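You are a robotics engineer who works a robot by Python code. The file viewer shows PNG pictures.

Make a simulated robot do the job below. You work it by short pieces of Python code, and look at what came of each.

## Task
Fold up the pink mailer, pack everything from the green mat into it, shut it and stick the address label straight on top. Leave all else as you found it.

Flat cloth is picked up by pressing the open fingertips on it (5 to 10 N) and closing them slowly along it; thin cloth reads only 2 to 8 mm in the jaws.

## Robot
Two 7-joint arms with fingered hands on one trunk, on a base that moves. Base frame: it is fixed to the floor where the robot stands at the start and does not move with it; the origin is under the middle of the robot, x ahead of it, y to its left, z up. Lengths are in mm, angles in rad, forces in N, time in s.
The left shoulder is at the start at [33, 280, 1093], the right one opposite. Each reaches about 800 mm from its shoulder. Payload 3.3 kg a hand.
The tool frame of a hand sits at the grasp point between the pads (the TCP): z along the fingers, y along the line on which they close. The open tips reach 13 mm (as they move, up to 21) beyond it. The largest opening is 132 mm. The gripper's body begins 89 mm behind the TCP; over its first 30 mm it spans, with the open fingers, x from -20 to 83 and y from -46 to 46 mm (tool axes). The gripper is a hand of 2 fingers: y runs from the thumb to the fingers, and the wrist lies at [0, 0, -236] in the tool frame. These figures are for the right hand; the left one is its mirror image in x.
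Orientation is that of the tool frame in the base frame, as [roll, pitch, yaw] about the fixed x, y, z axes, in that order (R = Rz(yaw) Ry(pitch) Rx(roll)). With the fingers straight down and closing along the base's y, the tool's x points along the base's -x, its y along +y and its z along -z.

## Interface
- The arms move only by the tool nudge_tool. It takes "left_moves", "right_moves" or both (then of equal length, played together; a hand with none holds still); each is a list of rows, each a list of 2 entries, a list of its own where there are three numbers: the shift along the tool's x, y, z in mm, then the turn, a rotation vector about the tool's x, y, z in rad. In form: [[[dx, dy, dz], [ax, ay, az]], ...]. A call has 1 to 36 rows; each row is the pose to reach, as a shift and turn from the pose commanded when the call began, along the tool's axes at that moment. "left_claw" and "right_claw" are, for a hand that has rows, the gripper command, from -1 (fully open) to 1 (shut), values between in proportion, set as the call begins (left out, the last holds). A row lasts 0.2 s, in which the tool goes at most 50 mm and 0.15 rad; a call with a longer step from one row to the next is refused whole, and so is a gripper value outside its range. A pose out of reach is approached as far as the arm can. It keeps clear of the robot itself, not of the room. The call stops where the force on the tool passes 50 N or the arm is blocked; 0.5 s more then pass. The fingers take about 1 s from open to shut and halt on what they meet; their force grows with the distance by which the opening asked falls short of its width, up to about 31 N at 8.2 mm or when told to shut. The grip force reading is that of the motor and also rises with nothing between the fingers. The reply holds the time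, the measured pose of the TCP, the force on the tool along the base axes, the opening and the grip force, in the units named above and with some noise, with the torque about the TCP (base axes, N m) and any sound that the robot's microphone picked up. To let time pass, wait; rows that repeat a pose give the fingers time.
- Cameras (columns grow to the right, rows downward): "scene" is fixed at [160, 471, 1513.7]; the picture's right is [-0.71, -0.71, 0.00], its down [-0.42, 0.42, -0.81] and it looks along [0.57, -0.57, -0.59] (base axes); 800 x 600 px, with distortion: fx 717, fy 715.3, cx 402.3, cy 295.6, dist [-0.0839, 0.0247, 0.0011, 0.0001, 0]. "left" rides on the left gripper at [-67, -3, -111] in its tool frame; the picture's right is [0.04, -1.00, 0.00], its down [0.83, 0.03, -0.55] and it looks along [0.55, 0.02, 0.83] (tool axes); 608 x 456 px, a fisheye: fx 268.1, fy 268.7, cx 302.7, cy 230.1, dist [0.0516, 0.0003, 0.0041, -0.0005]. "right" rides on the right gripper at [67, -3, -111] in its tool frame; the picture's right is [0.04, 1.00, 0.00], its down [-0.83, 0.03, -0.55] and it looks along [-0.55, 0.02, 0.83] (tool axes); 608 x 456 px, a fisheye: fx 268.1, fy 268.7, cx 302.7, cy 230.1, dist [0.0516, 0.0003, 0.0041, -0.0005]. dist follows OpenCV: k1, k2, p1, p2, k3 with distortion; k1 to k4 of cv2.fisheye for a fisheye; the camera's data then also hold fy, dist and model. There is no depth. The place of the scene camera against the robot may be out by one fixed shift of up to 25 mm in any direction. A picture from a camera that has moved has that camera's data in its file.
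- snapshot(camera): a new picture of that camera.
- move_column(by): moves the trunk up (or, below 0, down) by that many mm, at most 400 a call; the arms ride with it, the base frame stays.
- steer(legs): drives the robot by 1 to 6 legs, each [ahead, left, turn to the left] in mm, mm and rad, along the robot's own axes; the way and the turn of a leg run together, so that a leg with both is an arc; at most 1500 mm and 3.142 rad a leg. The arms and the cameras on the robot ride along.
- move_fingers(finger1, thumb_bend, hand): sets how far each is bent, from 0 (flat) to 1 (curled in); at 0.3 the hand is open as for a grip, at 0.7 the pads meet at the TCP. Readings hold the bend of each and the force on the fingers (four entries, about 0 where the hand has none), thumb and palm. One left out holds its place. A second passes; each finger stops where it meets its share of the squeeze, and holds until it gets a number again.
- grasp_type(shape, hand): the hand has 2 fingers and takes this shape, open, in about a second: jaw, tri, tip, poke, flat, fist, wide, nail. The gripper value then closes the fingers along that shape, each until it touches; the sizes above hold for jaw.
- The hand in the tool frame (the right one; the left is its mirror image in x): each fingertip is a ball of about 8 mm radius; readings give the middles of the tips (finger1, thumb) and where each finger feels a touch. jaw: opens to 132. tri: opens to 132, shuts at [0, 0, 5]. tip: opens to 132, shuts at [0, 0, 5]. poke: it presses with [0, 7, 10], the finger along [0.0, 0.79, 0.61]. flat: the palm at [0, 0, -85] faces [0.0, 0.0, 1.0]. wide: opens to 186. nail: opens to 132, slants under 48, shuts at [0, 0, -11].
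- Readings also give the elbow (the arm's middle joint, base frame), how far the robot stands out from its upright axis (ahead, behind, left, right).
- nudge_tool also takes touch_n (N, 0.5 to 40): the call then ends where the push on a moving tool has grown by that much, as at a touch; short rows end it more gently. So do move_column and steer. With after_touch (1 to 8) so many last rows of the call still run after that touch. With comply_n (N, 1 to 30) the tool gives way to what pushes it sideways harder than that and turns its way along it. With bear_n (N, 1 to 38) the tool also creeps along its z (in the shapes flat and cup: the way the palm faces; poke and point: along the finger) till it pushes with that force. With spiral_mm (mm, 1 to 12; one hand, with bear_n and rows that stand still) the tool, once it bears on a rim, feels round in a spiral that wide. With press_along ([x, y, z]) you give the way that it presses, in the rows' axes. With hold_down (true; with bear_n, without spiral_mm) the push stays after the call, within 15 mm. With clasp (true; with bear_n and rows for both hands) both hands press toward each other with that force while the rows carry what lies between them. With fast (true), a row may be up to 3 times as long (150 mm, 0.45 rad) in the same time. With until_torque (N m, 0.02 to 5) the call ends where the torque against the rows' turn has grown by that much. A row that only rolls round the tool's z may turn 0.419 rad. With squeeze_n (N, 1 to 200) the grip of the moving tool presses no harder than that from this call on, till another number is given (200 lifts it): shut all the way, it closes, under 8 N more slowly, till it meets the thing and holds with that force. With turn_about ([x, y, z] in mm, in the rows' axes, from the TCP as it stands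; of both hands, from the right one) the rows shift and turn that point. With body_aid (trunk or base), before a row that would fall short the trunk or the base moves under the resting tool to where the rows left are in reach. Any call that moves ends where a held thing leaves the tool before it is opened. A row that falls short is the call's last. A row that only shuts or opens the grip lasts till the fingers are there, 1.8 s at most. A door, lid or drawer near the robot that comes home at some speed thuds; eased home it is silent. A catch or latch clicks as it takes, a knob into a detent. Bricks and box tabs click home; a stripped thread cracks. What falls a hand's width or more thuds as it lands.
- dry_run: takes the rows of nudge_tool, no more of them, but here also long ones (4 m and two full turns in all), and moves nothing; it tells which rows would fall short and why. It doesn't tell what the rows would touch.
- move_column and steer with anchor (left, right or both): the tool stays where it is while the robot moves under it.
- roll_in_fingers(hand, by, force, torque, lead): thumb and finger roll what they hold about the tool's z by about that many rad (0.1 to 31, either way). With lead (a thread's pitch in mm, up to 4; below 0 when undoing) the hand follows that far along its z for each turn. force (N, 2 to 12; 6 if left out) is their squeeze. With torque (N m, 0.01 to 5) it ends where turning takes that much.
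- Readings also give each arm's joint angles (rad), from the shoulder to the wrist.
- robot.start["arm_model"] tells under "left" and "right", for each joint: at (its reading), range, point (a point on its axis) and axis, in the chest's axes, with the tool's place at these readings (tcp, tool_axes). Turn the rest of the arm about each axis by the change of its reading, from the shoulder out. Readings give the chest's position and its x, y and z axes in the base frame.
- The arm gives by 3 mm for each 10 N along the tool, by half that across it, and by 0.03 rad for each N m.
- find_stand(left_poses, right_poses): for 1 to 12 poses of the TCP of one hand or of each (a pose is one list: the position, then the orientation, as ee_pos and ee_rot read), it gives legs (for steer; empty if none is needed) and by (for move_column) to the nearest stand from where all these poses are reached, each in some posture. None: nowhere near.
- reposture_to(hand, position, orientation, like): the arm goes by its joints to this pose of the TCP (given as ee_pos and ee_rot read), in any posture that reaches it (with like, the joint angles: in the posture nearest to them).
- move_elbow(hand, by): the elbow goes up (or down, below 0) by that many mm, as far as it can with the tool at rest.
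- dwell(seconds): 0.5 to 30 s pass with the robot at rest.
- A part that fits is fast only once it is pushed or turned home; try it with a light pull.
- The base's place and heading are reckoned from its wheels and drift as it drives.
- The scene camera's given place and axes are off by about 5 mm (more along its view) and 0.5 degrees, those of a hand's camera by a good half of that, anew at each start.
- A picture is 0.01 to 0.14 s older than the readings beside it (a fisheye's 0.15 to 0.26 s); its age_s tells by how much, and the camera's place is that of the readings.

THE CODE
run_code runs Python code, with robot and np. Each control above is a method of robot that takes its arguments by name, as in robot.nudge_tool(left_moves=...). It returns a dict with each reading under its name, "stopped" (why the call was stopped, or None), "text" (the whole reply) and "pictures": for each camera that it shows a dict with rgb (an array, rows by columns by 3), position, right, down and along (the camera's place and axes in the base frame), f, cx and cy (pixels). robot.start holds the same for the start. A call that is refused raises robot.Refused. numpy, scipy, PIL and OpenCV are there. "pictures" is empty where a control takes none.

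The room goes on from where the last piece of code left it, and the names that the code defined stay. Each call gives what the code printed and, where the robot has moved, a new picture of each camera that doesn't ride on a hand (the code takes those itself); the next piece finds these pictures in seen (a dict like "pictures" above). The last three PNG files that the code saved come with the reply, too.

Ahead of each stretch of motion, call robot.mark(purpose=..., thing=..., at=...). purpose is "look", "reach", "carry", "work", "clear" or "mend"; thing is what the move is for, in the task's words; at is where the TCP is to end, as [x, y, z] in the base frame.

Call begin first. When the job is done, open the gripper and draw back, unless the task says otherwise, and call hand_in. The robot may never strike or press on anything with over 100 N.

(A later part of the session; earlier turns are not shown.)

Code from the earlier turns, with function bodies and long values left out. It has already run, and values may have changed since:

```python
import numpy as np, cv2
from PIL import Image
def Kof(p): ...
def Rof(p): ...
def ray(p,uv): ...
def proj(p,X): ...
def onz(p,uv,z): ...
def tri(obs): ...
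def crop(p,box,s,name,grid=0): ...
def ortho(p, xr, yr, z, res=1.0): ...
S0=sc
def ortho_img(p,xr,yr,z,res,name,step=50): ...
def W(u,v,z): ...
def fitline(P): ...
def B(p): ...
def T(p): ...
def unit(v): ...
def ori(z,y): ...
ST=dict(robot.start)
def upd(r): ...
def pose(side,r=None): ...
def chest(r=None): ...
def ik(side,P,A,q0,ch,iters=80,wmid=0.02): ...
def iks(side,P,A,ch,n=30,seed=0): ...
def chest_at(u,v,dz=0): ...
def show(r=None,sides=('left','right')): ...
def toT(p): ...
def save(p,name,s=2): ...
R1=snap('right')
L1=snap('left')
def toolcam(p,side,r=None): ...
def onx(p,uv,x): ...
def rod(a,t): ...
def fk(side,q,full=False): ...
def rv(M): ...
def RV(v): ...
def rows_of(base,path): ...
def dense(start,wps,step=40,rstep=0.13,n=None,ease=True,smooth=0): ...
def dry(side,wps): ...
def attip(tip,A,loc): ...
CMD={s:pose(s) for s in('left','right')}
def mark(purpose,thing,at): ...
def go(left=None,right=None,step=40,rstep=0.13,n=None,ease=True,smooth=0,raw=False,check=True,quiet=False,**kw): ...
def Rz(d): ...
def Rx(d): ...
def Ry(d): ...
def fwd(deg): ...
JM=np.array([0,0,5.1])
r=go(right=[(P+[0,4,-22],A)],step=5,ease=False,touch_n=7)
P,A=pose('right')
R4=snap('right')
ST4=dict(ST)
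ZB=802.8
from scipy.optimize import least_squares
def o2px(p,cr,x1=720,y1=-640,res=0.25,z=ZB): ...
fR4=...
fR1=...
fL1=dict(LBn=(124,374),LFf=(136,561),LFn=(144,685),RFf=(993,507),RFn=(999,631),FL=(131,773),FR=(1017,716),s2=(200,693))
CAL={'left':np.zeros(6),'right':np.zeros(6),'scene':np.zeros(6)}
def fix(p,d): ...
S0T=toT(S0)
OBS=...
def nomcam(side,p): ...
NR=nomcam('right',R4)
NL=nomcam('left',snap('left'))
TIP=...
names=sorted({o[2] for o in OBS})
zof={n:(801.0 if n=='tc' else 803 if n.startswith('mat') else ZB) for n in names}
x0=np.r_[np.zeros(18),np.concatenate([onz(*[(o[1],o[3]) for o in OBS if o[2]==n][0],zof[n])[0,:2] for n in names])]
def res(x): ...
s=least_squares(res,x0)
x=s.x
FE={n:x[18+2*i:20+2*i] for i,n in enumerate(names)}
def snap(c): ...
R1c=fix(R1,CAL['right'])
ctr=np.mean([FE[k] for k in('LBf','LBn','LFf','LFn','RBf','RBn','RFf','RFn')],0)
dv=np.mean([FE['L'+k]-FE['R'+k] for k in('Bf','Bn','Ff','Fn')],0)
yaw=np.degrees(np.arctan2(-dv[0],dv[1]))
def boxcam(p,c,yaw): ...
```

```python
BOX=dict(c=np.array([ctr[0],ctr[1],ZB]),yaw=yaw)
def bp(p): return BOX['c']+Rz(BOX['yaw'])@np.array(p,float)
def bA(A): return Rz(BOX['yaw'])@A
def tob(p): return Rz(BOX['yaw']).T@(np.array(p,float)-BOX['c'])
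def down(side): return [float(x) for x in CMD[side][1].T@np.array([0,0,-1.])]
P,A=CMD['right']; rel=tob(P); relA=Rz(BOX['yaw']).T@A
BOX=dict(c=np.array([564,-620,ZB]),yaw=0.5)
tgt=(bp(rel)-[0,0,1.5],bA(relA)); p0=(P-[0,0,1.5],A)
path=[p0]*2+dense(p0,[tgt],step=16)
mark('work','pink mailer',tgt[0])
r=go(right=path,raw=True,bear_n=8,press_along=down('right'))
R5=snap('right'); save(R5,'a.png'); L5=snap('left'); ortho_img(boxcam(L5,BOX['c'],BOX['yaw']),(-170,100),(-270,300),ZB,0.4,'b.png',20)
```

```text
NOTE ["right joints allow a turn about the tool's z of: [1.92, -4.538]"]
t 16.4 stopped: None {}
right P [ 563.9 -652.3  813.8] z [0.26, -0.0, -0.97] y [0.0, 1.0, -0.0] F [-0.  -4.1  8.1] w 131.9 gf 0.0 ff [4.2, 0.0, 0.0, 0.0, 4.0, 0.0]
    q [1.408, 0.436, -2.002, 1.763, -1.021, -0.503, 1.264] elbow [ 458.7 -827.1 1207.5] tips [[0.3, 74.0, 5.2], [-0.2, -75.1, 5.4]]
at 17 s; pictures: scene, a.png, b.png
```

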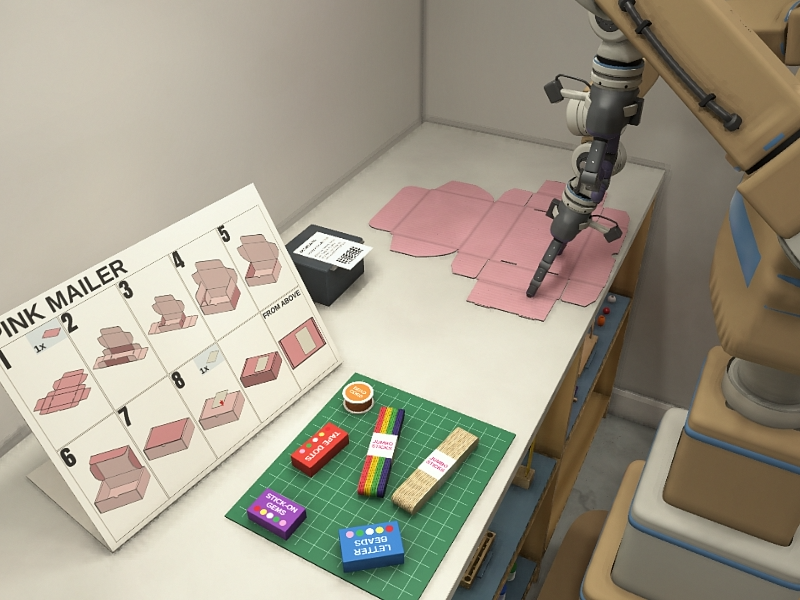

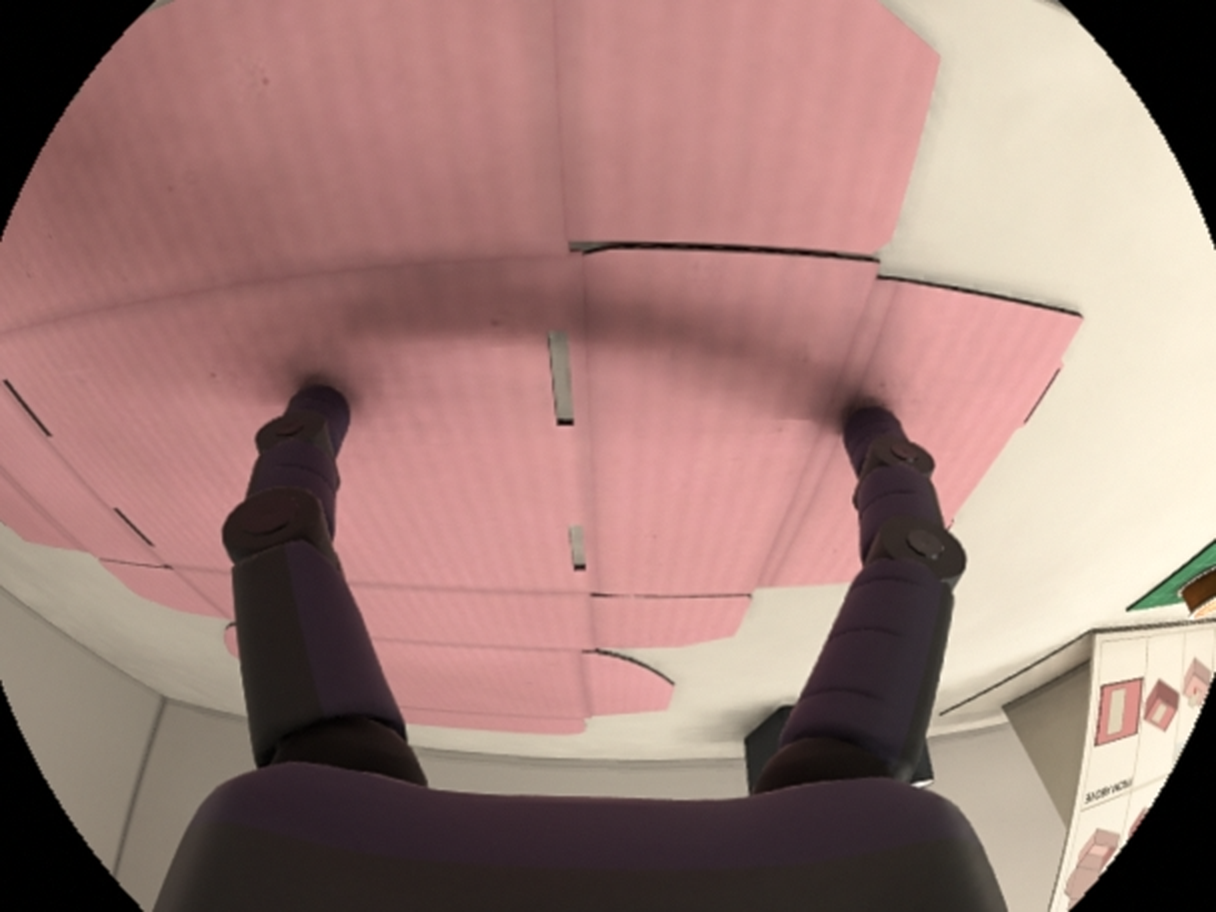

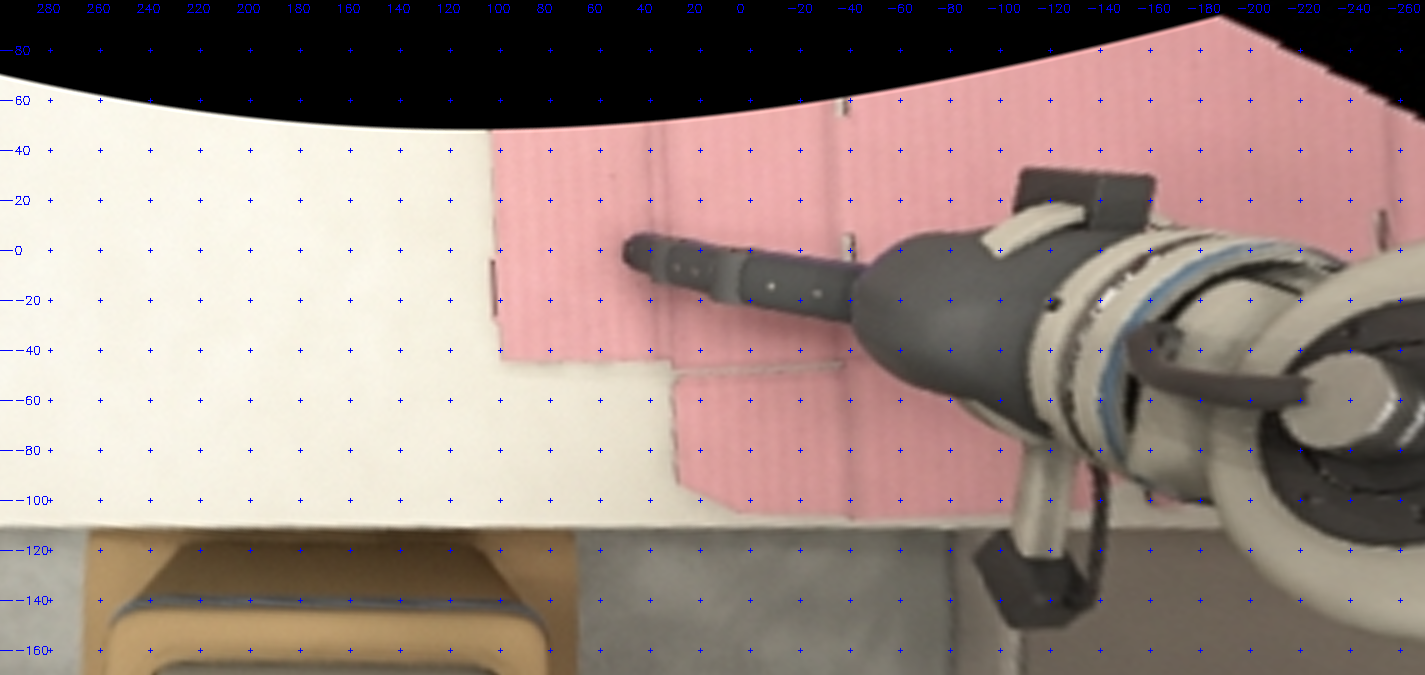

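```python
# box model: flat outlines in (a,b), hinge tree
def mir(poly): return [(a,-b) for a,b in poly]
PAN={'base':(None,None,[(-73.5,-111.5),(-73.5,111.5),(73.5,111.5),(73.5,-111.5)]),
 'front':('base',((-73.5,0),(0,1)),[(-73.5,-109),(-138,-109),(-138,-11),(-130,-8),(-127,0),(-130,8),(-138,11),(-138,109),(-73.5,109)]),
 'back':('base',((73.5,0),(0,-1)),[(73.5,-109),(138.5,-109),(138.5,109),(73.5,109)]),
 'lid':('back',((138.5,0),(0,-1)),[(138.5,-102),(281.5,-102),(281.5,102),(138.5,102)]),
 'tuck':('lid',((281.5,0),(0,-1)),[(281.5,-96),(325,-96),(337,-90),(342,-78),(342,78),(337,90),(325,96),(281.5,96)])}
for s,g in(('L',1),('R',-1)):
    m=(lambda p:p) if g==1 else mir
    PAN['fe'+s]=('front',((0,109*g),(g,0)),m([(-76,109),(-76,178),(-120,178),(-133,153),(-136,109)]))
    PAN['be'+s]=('back',((0,109*g),(g,0)),m([(76,109),(76,178),(120,178),(133,153),(136,109)]))
    PAN['out'+s]=('base',((0,111.5*g),(g,0)),m([(-74,111.5),(-74,177),(74,177),(74,111.5)]))
    PAN['top'+s]=('out'+s,((0,177*g),(g,0)),m([(-71,177),(-71,183),(71,183),(71,177)]))
    PAN['in'+s]=('top'+s,((0,183*g),(g,0)),m([(-71,183),(-68,246),(-53,246),(-52,249),(-26,249),(-25,246),(25,246),(26,249),(52,249),(53,246),(68,246),(71,183)]))
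    PAN['dust'+s]=('lid',((0,102*g),(g,0)),m([(140,102),(146,118),(158,132),(178,146),(200,157),(256,157),(274,102)]))
ANG={k:0. for k in PAN}
def panT(k,ang):
    par,h,_=PAN[k]
    if par is None: return np.eye(3),np.zeros(3)
    Rp,tp=panT(par,ang); p=np.r_[h[0],-0.8]; Ri=rod(np.r_[h[1],0.],np.radians(ang.get(k,0)))
    return Rp@Ri, tp+Rp@(p-Ri@p)
def panpt(k,ab,ang=None,box=None,h=0):
    ang=ang or ANG; box=box or BOX; Rk,tk=panT(k,ang); ab=np.array(ab,float).reshape(-1,2)
    X=np.c_[ab,np.full(len(ab),h)]@Rk.T+tk
    return X@(Rz(box['yaw'])@box.get('tilt',np.eye(3))).T+box['c']
def outline(k,ang=None,box=None,n=8):
    poly=np.array(PAN[k][2],float); q=np.concatenate([np.linspace(a,b,n,endpoint=False) for a,b in zip(poly,np.roll(poly,-1,0))]+[poly[:1]])
    return panpt(k,q,ang,box)
def overlay(p,name,s=2,box=None,ang=None,roi=None,pts=(),only=None):
    im=cv2.resize(p['rgb'],None,fx=s,fy=s,interpolation=cv2.INTER_CUBIC).copy()
    for k in (only if only is not None else PAN):
        X=outline(k,ang,box); uv=(proj(p,X)+.5)*s
        cv2.polylines(im,[np.round(uv*16).astype(np.int32)],False,(0,90,255),1,cv2.LINE_AA,4)
    for X in pts:
        uv=(proj(p,X)[0]+.5)*s; cv2.drawMarker(im,tuple(int(v) for v in uv),(0,200,0),0,12,1)
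    if roi: im=im[int(roi[1]*s):int(roi[3]*s),int(roi[0]*s):int(roi[2]*s)]
    Image.fromarray(im).save(name)
def fitbox(obs,free=(),pose_free=True,apply=True,prior=None):
    "obs: (cam, panel, (a,b), pixel)"
    def un(x):
        bx=dict(BOX); 
        if pose_free: bx['c']=np.r_[x[0],x[1],BOX['c'][2]]; bx['yaw']=x[2]
        an=dict(ANG); an.update(zip(free,x[3:])); return bx,an
    x0=np.r_[BOX['c'][:2],BOX['yaw'],[ANG[k] for k in free]]
    def f(x):
        bx,an=un(x); return np.concatenate([proj(p,panpt(k,ab,an,bx))[0]-np.array(uv) for p,k,ab,uv in obs]+[(x-x0)*1e-3])
    s=least_squares(f,x0); bx,an=un(s.x)
    print('fit',bx['c'],round(bx['yaw'],2),{k:round(an[k],1) for k in free},'res',np.round(s.fun[:2*len(obs)],1))
    if apply: BOX.update(bx); ANG.update(an)
def px(c,r,s=2,o=(0,0)): return np.array([c/s+o[0]-.5,r/s+o[1]-.5])
BOX=dict(c=np.array([596,-768,ZB]),yaw=2.5)
fitbox([(R5,'base',(-54,106),px(557,332)),(R5,'base',(-24,106),px(566,425)),(R5,'base',(24,106),px(576,526)),(R5,'base',(54,106),px(580,570)),(R5,'inL',(-68,246),px(1083,317)),(R5,'feL',(-120,178),px(940,58)),(R5,'base',(-54,-106),px(6,380)),(R5,'base',(-24,-106),px(50,436))])
def scene(): return fix(toT(robot.snapshot(camera='scene')['pictures']['scene']),CAL['scene'])
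S5=scene(); overlay(R5,'a.png'); overlay(S5,'b.png',4,roi=(350,150,680,350))
```

```text
fit [ 601.7 -765.2  802.8] 3.43 {} res [ 0.1  1.1 -0.1  0.7 -0.1  0.7  0.1  0.6  1.4  0.5  0.7 -0.9 -2.5  1.6 -1.7  1.2]
at 17 s; pictures: a.png, b.png
```

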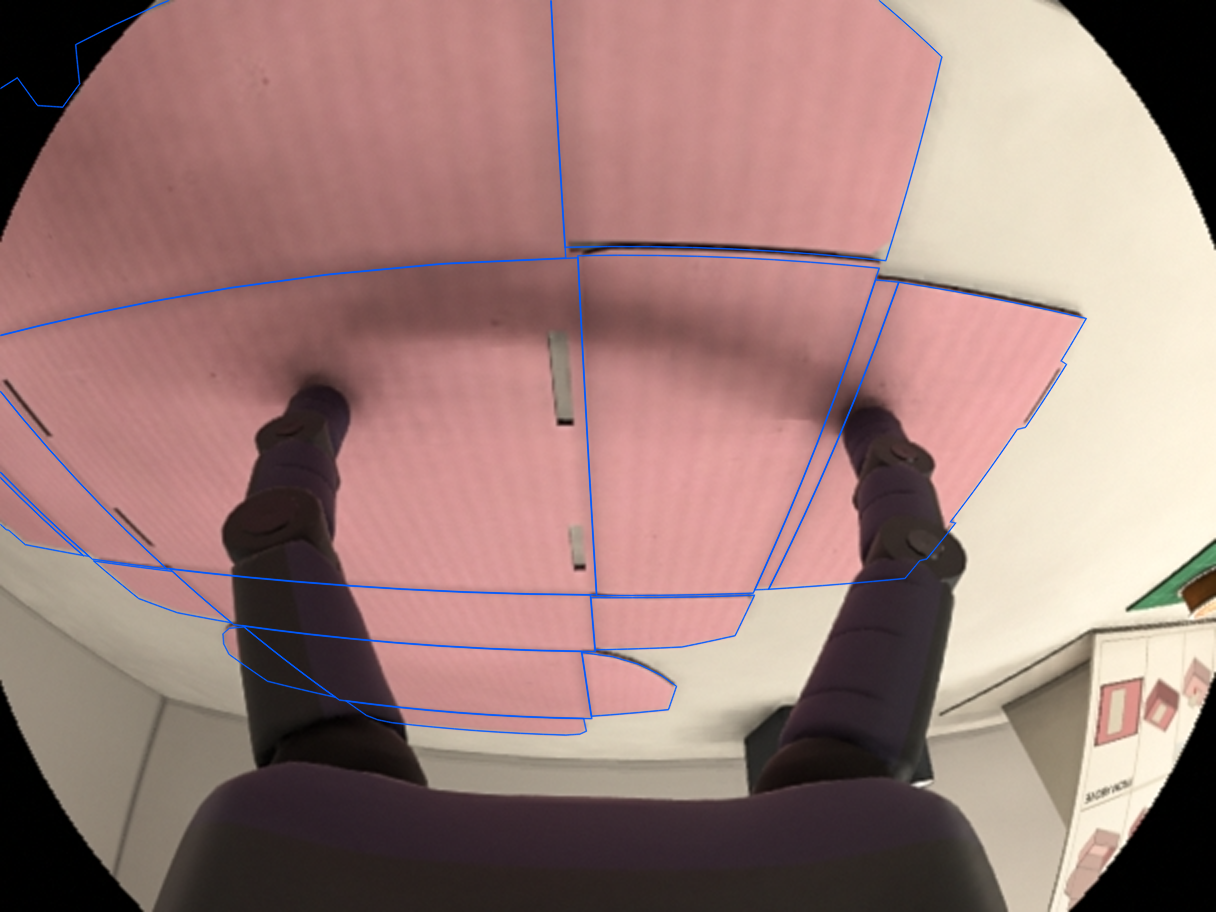

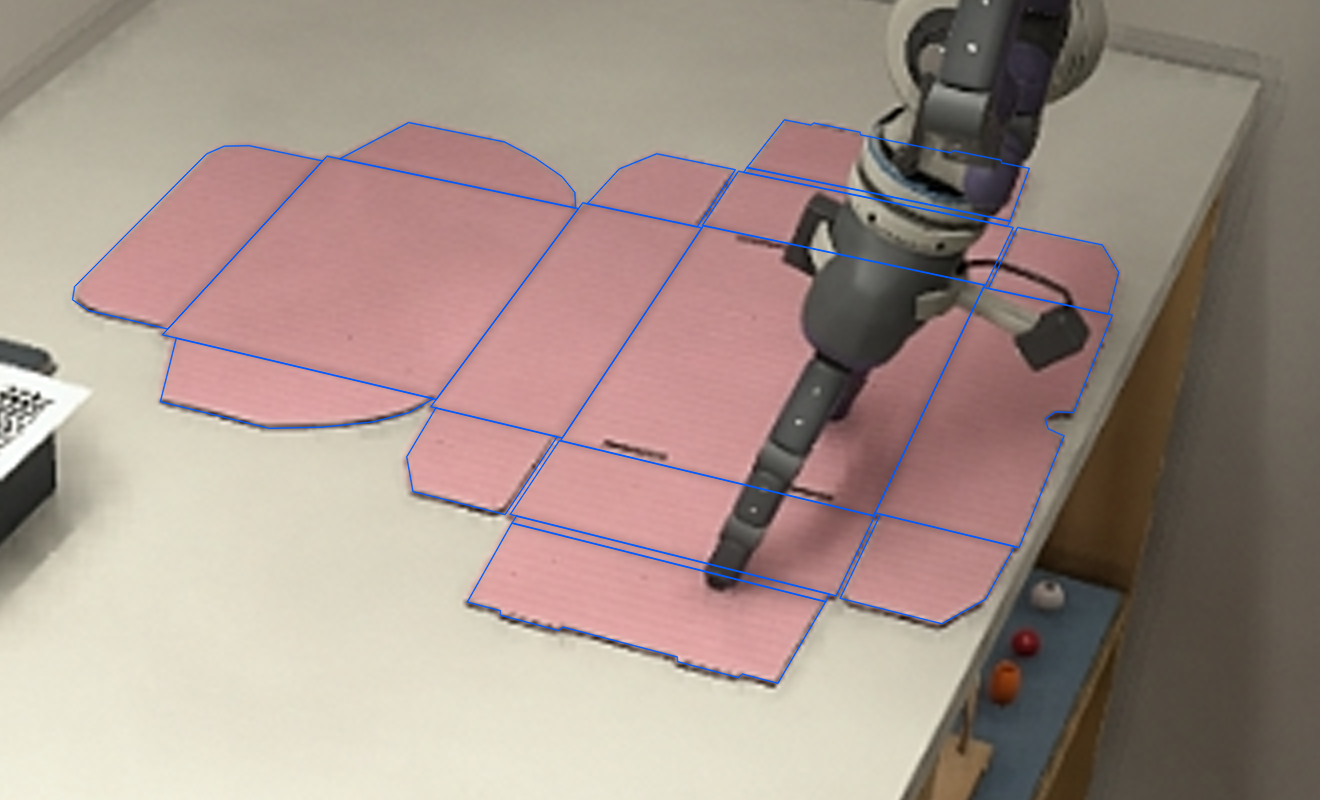

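```python
from matplotlib.path import Path as MP
g=np.array([(a,b) for a in np.arange(-140,345,6.) for b in np.arange(-250,250,6.)])+3
ins=np.zeros(len(g),bool)
for k in PAN: ins|=MP(np.array(PAN[k][2])).contains_points(g)
g=g[ins]; print(g.mean(0),len(g)*36)
from scipy.optimize import minimize_scalar
def simpush(c,yaw,loc,d,N=20):
    c=np.array(c[:2],float); 
    for i in range(N):
        R2_=Rz(yaw)[:2,:2]; p=c+R2_@loc; r=g@R2_.T+c-p; v=np.array(d)/N
        w=minimize_scalar(lambda w:np.linalg.norm(v+w*np.c_[-r[:,1],r[:,0]],axis=1).sum(),bounds=(-.1,.1),method='bounded',options=dict(xatol=1e-7)).x
        yaw+=np.degrees(w); c=p+v-Rz(yaw)[:2,:2]@loc
    return c,yaw
loc=np.array([76.3,-183.3])
for d in [(-50,150),(-60,160),(-70,170),(-65,185)]:
    c,yw=simpush(BOX['c'],BOX['yaw'],loc,d); bx=dict(c=np.r_[c,ZB],yaw=yw)
    print(d,c,round(yw,1),'tuck',panpt('tuck',(330,96),box=bx)[0,:2],'dust',panpt('dustL',[(256,157),(274,102)],box=bx)[:,:2].ravel(),'front',panpt('front',[(-138,90),(-138,-90)],box=bx)[:,:2].ravel())
```

```text
Traceback (most recent call last):
  File "code22", line 2, in <module>
    from matplotlib.path import Path as MP
ModuleNotFoundError: No module named 'matplotlib'
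at 17 s; pictures: none, as the robot has not moved
```

```python
g=np.array([(a,b) for a in np.arange(-140,345,6.) for b in np.arange(-252,250,6.)])+3
ins=np.array([any(cv2.pointPolygonTest(np.array(PAN[k][2],np.float32),(float(p[0]),float(p[1])),False)>=0 for k in PAN) for p in g])
g=g[ins]; print(g.mean(0),len(g)*36)
from scipy.optimize import minimize_scalar
def simpush(c,yaw,loc,d,N=20):
    c=np.array(c[:2],float); 
    for i in range(N):
        R2_=Rz(yaw)[:2,:2]; p=c+R2_@loc; r=g@R2_.T+c-p; v=np.array(d)/N
        w=minimize_scalar(lambda w:np.linalg.norm(v+w*np.c_[-r[:,1],r[:,0]],axis=1).sum(),bounds=(-.1,.1),method='bounded',options=dict(xatol=1e-7)).x
        yaw+=np.degrees(w); c=p+v-Rz(yaw)[:2,:2]@loc
    return c,yaw
loc=np.array([76.3,-183.3])
for d in [(-50,150),(-60,160),(-70,170),(-65,185),(-80,165)]:
    c,yw=simpush(BOX['c'],BOX['yaw'],loc,d); bx=dict(c=np.r_[c,ZB],yaw=yw)
    print(d,c,round(yw,1),'tuck',panpt('tuck',(330,96),box=bx)[0,:2],'dust',panpt('dustL',[(256,157),(274,102)],box=bx)[:,:2].ravel(),'front',panpt('front',[(-138,90),(-138,-90)],box=bx)[:,:2].ravel())
```

```text
[71.5  0. ] 168480
(-50, 150) [ 588.3 -601.6] -7.9 tuck [ 928.4 -551.7] dust [ 863.4 -481.1  873.7 -538.1] front [ 464.  -493.6  439.3 -671.9]
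(-60, 160) [ 588.7 -589.2] -10.9 tuck [ 930.9 -557.5] dust [ 869.8 -483.6  877.1 -541. ] front [ 470.3 -474.6  436.1 -651.4]
(-70, 170) [ 589.4 -577.3] -14.1 tuck [ 932.9 -564.5] dust [ 876.  -487.3  880.  -545. ] front [ 477.5 -456.4  433.7 -631. ]
(-65, 185) [ 589.4 -563.1] -12.6 tuck [ 932.4 -541.4] dust [ 873.4 -465.7  879.  -523.3] front [ 474.3 -445.2  435.  -620.8]
(-80, 165) [ 589.6 -581. ] -17.0 tuck [ 933.2 -585.9] dust [ 880.3 -505.9  881.4 -563.7] front [ 484.  -454.6  431.2 -626.7]
at 17 s; pictures: none, as the robot has not moved
```

```python
for a0 in(104,112):
  loc=np.array([a0,-183.3])
  for d in [(-50,150),(-60,160),(-65,155),(-70,165)]:
    c,yw=simpush(BOX['c'],BOX['yaw'],loc,d); bx=dict(c=np.r_[c,ZB],yaw=yw)
    print(a0,d,c,round(yw,1),'tuck',panpt('tuck',(330,96),box=bx)[0,:2],'dust',panpt('dustL',[(256,157),(274,102)],box=bx)[:,:2].ravel(),'front',panpt('front',[(-138,90),(-138,-90)],box=bx)[:,:2].ravel())
print(bp((112,-192,0)))
TH=np.array([0,-74.3,5.])
A=Rx(12)@fwd(30); p=attip(bp((112,-192,6)),A,TH); print(p, dry('right',[(CMD['right'][0]+[0,0,30],CMD['right'][1]),p,(p[0]+[-60,165,0],A)]))
```

```text
104 (-50, 150) [ 564.7 -607.4] -0.7 tuck [ 895.8 -515.4] dust [ 822.6 -453.5  839.9 -508.7] front [ 427.8 -515.8  425.6 -695.8]
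104 (-60, 160) [ 562.5 -593.3] -3.1 tuck [ 897.2 -515.3] dust [ 826.6 -450.4  841.6 -506.3] front [ 429.6 -496.   419.9 -675.7]
104 (-65, 155) [ 563.6 -595.4] -4.9 tuck [ 900.6 -528.1] dust [ 832.1 -461.   845.3 -517.3] front [ 433.8 -493.9  418.4 -673.3]
104 (-70, 165) [ 561.9 -583.9] -5.9 tuck [ 900.  -522.4] dust [ 832.7 -454.1  844.9 -510.7] front [ 433.9 -480.2  415.4 -659.3]
112 (-50, 150) [ 558.2 -610.8] 1.3 tuck [ 885.9 -507.2] dust [ 810.5 -447.9  829.8 -502.5] front [ 418.2 -524.1  422.4 -704. ]
112 (-60, 160) [ 555.2 -596.6] -0.8 tuck [ 886.6 -505.4] dust [ 813.5 -443.3  830.7 -498.6] front [ 418.5 -504.5  415.9 -684.5]
112 (-65, 155) [ 556.3 -598.1] -2.7 tuck [ 890.5 -517.8] dust [ 819.4 -453.4  834.8 -509.2] front [ 422.7 -501.6  414.2 -681.4]
112 (-70, 165) [ 553.9 -586.7] -3.5 tuck [ 889.1 -511. ] dust [ 819.  -445.6  833.6 -501.6] front [ 421.6 -488.4  410.6 -668.1]
[ 725.  -950.2  802.8]
(array([ 722.5, -878.4,  828.5]), array([[-0.9,  0. ,  0.5],
       [ 0.1,  1. ,  0.2],
       [-0.5,  0.2, -0.8]])) every row is in reach
right fingertips at the last pose, as now bent (base frame): [[822.0, -415.0, 838.0], [864.0, -554.0, 806.0]]
at 17 s; pictures: scene
```

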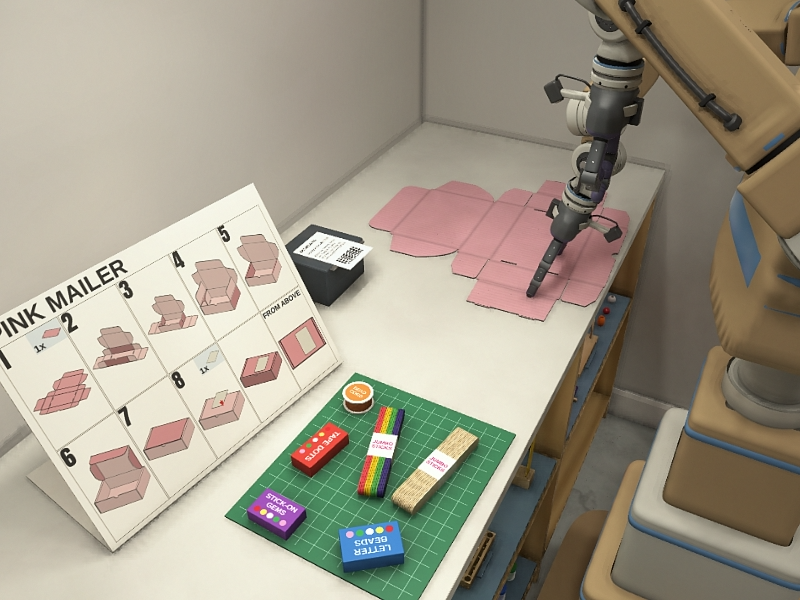

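```python
A=Rx(7)@fwd(22); p=attip(bp((110,-193,6+9)),A,TH)
P0,A0=CMD['right']
mark('mend','pink mailer',p[0]-[0,0,9])
go(right=[(P0+[5,-15,25],A0),(p[0]+[-10,25,14],A),p],smooth=1,quiet=True)
r=go(right=[(p[0]-[0,0,14],A)],step=3,ease=False,touch_n=2)
P,A=pose('right'); print('thumb',tob(P+A@TH),r.get('right_touch'))
R6=snap('right'); overlay(R6,'a.png')
```

```text
NOTE ["right joints allow a turn about the tool's z of: [6.283, -3.665]"]
NOTE ["right joints allow a turn about the tool's z of: [6.283, -3.665]", "stopped in row 5 (right hand): the force on the tool changed by as much as was asked; the commanded pose now lies on the row's line, as far along as the tool got"]
t 21.0 stopped: stopped in row 5 (right hand): the force on the tool changed by as much as was asked; the commanded pose now lies on the row's line, as far along as the tool got {}
right P [ 718.8 -875.6  822.7] z [0.38, 0.11, -0.92] y [-0.0, 0.99, 0.12] F [0.1 0.4 0.6] w 132.0 gf 0.1 ff [0.0, 0.1, 0.0, 0.0, 0.7, 0.0]
    q [1.374, 0.703, -2.018, 0.916, -0.593, 0.182, 0.403] elbow [ 423.7 -900.8 1202.3] tips [[0.3, 74.0, 5.2], [-0.3, -74.3, 4.5]]
thumb [ 107.9 -190.5    6.7] [None, [4.5, -81.8, 10.9]]
at 21 s; pictures: scene, a.png
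```

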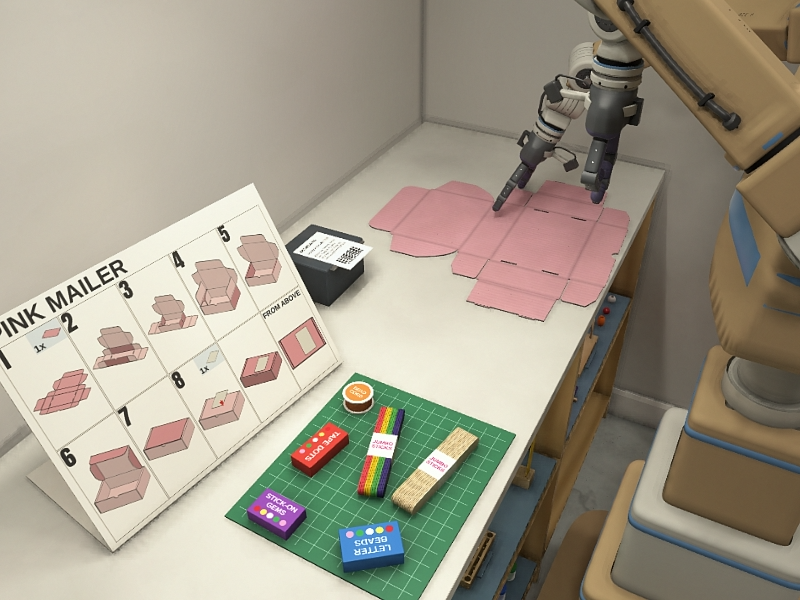

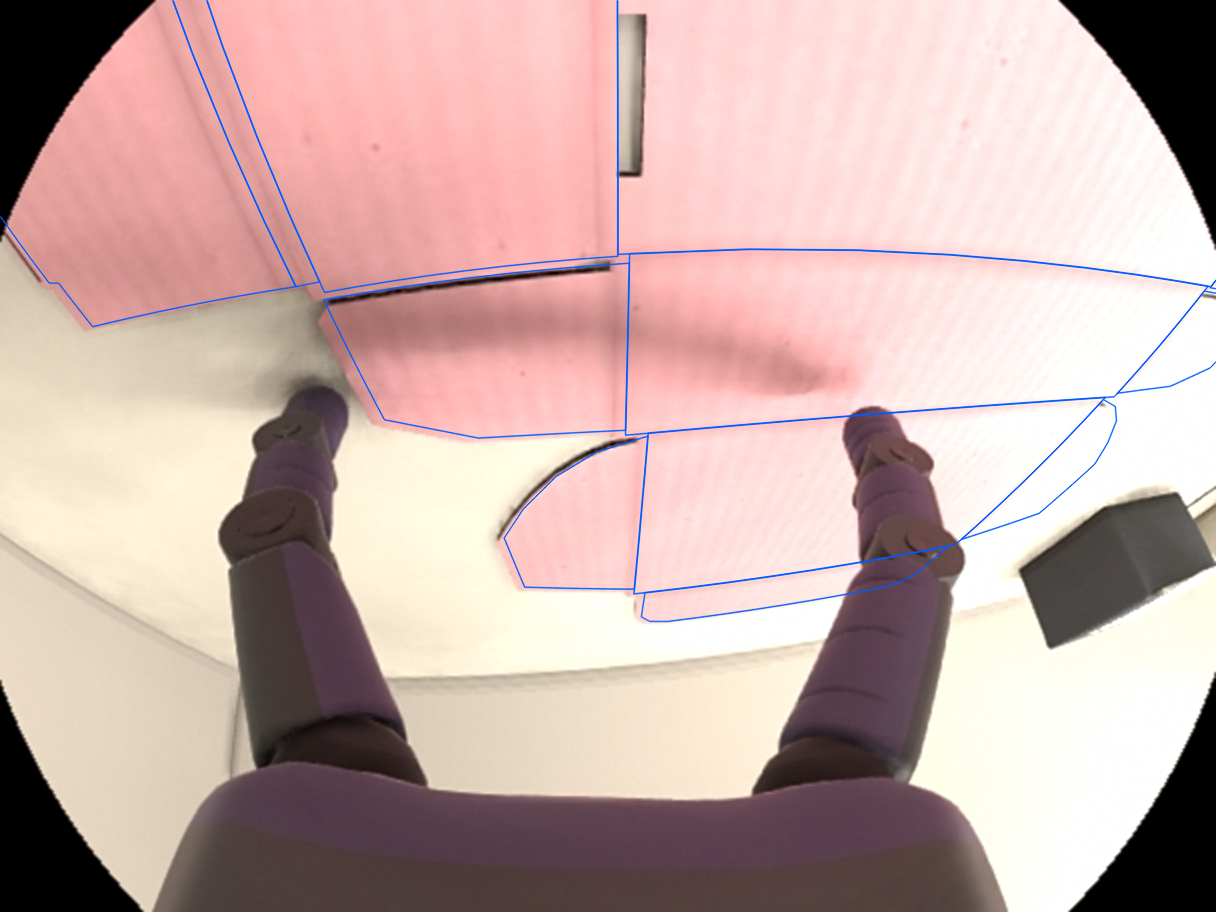

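```python
P,A=CMD['right']; P=P-[0,0,0.5]
w1=P+Rz(3.4)@np.array([3,12,0]); w2=w1+np.array([-42,98,0])
mark('work','pink mailer',w1+[-63,148,0])
path=dense((P,A),[(w1,A)],n=2,ease=False)+dense((w1,A),[(w2,A)],step=12)
r=go(right=path,raw=True,bear_n=2,press_along=down('right')); print(r.get('right_touch'))
BOX['c']=BOX['c']+[-28,103,0]; BOX['yaw']=-1
R7=snap('right'); overlay(R7,'a.png'); S7=scene(); overlay(S7,'b.png',4,roi=(300,170,650,400))
```

```text
NOTE ["right joints allow a turn about the tool's z of: [5.76, -3.84]"]
t 23.8 stopped: None {}
right P [ 677.7 -767.3  821.7] z [0.37, 0.11, -0.92] y [0.0, 0.99, 0.12] F [ 0.8 -0.9  2.2] w 131.8 gf 0.1 ff [0.1, 0.1, 0.0, 0.0, 2.5, 0.1]
    q [1.367, 0.717, -1.92, 1.382, -0.681, -0.215, 0.635] elbow [ 419.3 -897.2 1207.7] tips [[0.3, 74.0, 5.2], [-0.3, -74.3, 4.5]]
[None, [3.9, -77.9, 10.6]]
at 24 s; pictures: scene, a.png, b.png
```

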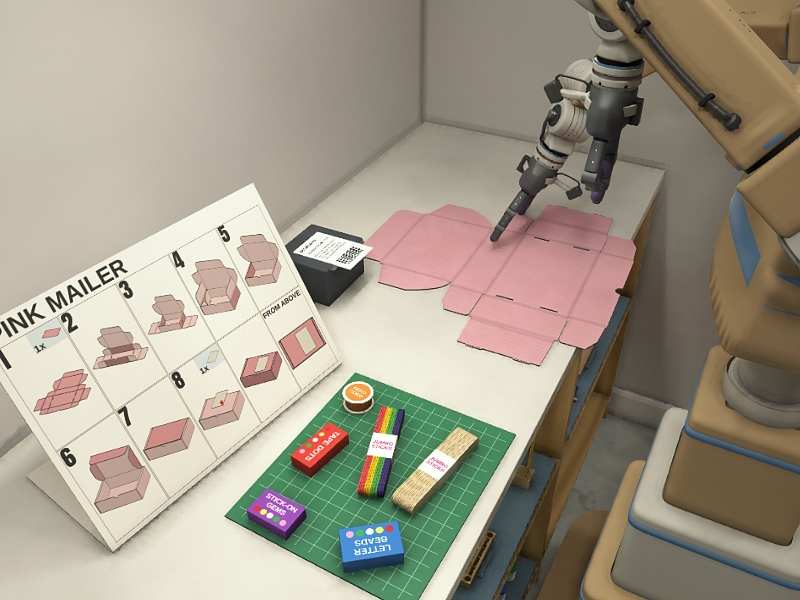

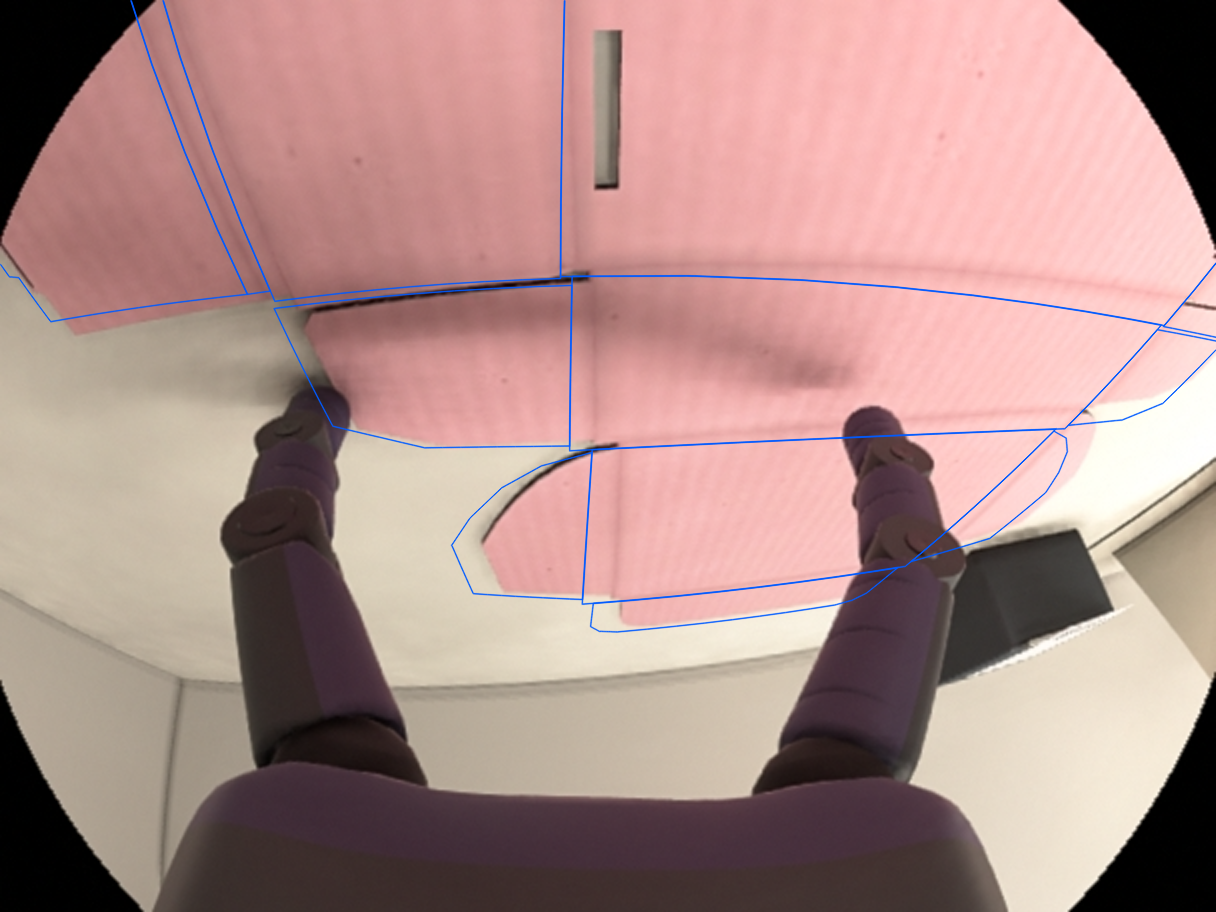

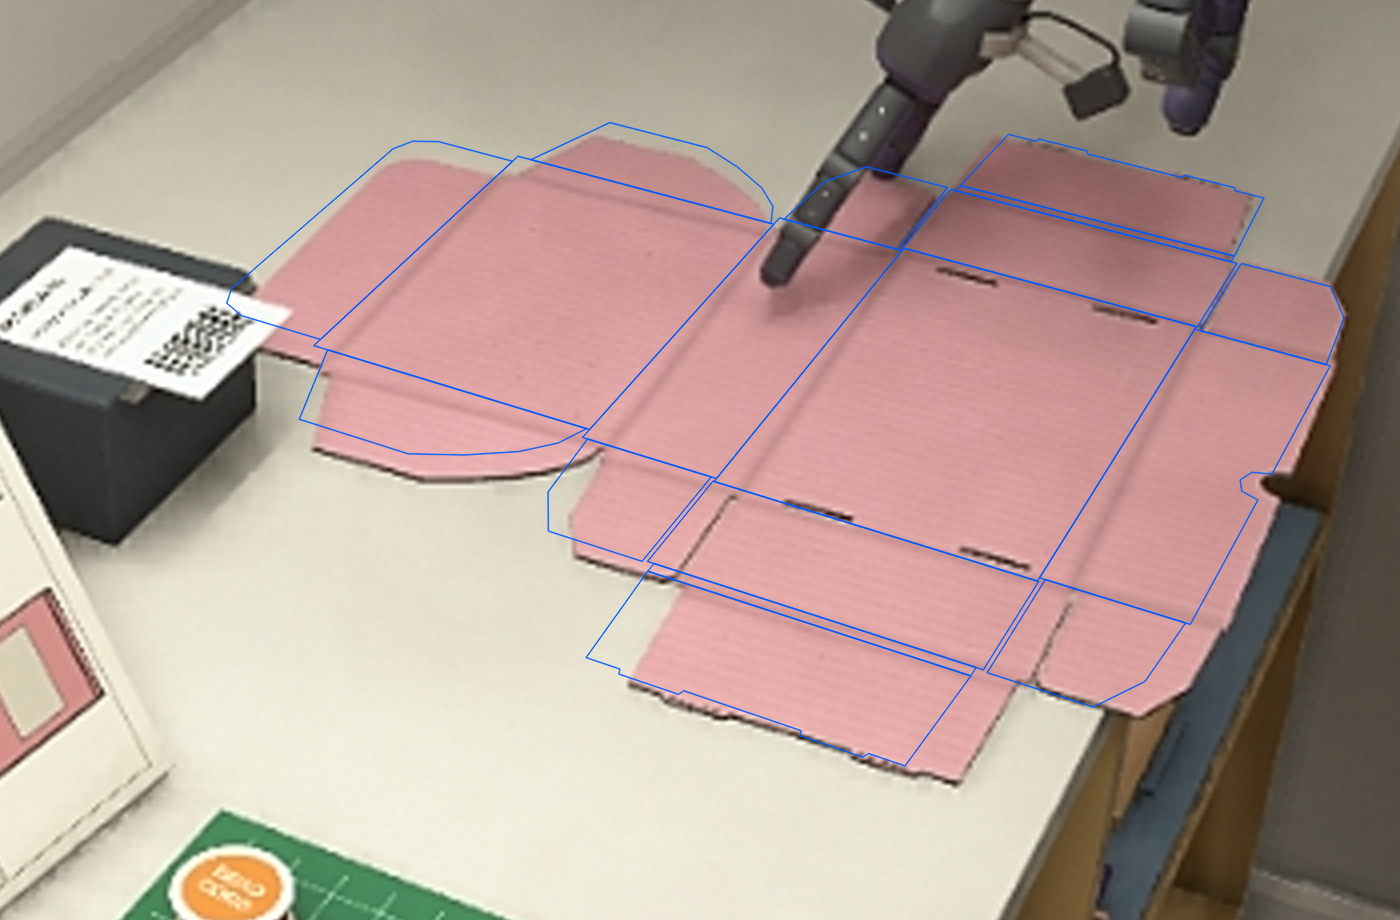

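```python
o=(300,170)
fitbox([(R7,'base',(24,-106),px(608,30)),(R7,'base',(54,-106),px(607,187)),(R7,'inR',(68,-246),px(76,335)),(R7,'dustR',(256,-157),px(505,592)),
 (S7,'inL',(68,246),px(629,682,4,o)),(S7,'inL',(-68,246),px(958,780,4,o)),(S7,'dustL',(256,157),px(314,447,4,o)),(S7,'dustR',(256,-157),px(595,136,4,o)),(S7,'base',(54,106),px(785,501,4,o)),(S7,'base',(-54,106),px(1029,567,4,o))])
P,A=pose('right'); l=tob(P+A@TH); print('thumb',l)
print('dispenser corners',onz(S7,[px(115,543,4,o),px(256,413,4,o)],801),onz(R7,[px(1078,529)],801))
for d in [(-15,35),(-25,40),(-30,45),(-35,50),(-25,30)]:
    c,yw=simpush(BOX['c'],BOX['yaw'],l[:2],d); bx=dict(c=np.r_[c,ZB],yaw=yw)
    print(d,c,round(yw,1),'tuck',panpt('tuck',(330,96),box=bx)[0,:2],'dust',panpt('dustL',[(256,157),(274,102)],box=bx)[:,:2].ravel(),'front',panpt('front',[(-138,90),(-138,-90)],box=bx)[:,:2].ravel())
```

```text
fit [ 566.  -661.8  802.8] 2.27 {} res [ 0.6  0.2  0.5  0.3 -0.8  0.5 -0.9  0.2  0.4 -0.7  0.9 -0.6  0.1 -0.3 -0.  -0.5  0.4 -0.2  0.3 -0.3]
thumb [ 106.3 -183.2    5.4]
dispenser corners [[ 855.8 -395.6  801. ]
 [ 853.1 -507.1  801. ]] [[ 855.6 -385.1  801. ]]
(-15, 35) [ 556.1 -623.6] 0.7 tuck [ 885.  -523.8] dust [ 810.3 -463.7  828.9 -518.5] front [ 417.1 -535.2  419.2 -715.2]
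(-25, 40) [ 553.  -614.7] -1.5 tuck [ 885.3 -527.2] dust [ 812.9 -464.4  829.5 -519.8] front [ 417.3 -521.2  412.7 -701.1]
(-30, 45) [ 551.1 -608. ] -2.4 tuck [ 884.9 -526.2] dust [ 813.6 -462.1  829.2 -517.8] front [ 417.1 -512.2  409.4 -692.1]
(-35, 50) [ 549.4 -601.4] -3.4 tuck [ 884.5 -525.3] dust [ 814.3 -460.   829.  -515.9] front [ 417.  -503.3  406.2 -682.9]
(-25, 30) [ 554.5 -623.9] -1.9 tuck [ 887.5 -539.1] dust [ 815.6 -475.6  831.8 -531.2] front [ 419.6 -529.3  413.5 -709.2]
at 24 s; pictures: none, as the robot has not moved
```

```python
P,A=CMD['right']
mark('work','pink mailer',P+[-22,40,0])
r=go(right=[(P+[-22,40,0],A)],step=11,bear_n=2,press_along=down('right'),quiet=True)
c,yw=simpush(BOX['c'],BOX['yaw'],l[:2],(-22,40)); BOX.update(c=np.r_[c,ZB],yaw=yw)
P,A0=CMD['right']; A=bA(fwd(15)); p=attip(bp((0,-24,7.3+6)),A,JM)
mark('reach','pink mailer',p[0]-[0,0,6])
go(right=[(P+[-3,-3,20],A0),(p[0]+[12,-10,14],A),p],step=30,smooth=1)
R8=snap('right'); overlay(R8,'a.png'); S8=scene(); overlay(S8,'b.png',4,roi=(300,170,650,400))
```

```text
NOTE ["right joints allow a turn about the tool's z of: [5.236, -4.014]"]
NOTE ["right joints allow a turn about the tool's z of: [1.745, -4.538]"]
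t 27.8 stopped: None {}
right P [ 553.6 -640.1  822.6] z [0.26, 0.0, -0.97] y [0.01, 1.0, 0.01] F [-1.3  1.  -0.5] w 131.9 gf 0.1 ff [0.1, 0.0, 0.0, 0.1, 0.0, 0.0]
    q [1.365, 0.433, -1.895, 1.801, -1.134, -0.541, 1.323] elbow [ 459.7 -827.7 1196.2] tips [[0.3, 74.0, 5.2], [0.2, -74.2, 5.4]]
at 28 s; pictures: scene, a.png, b.png
```

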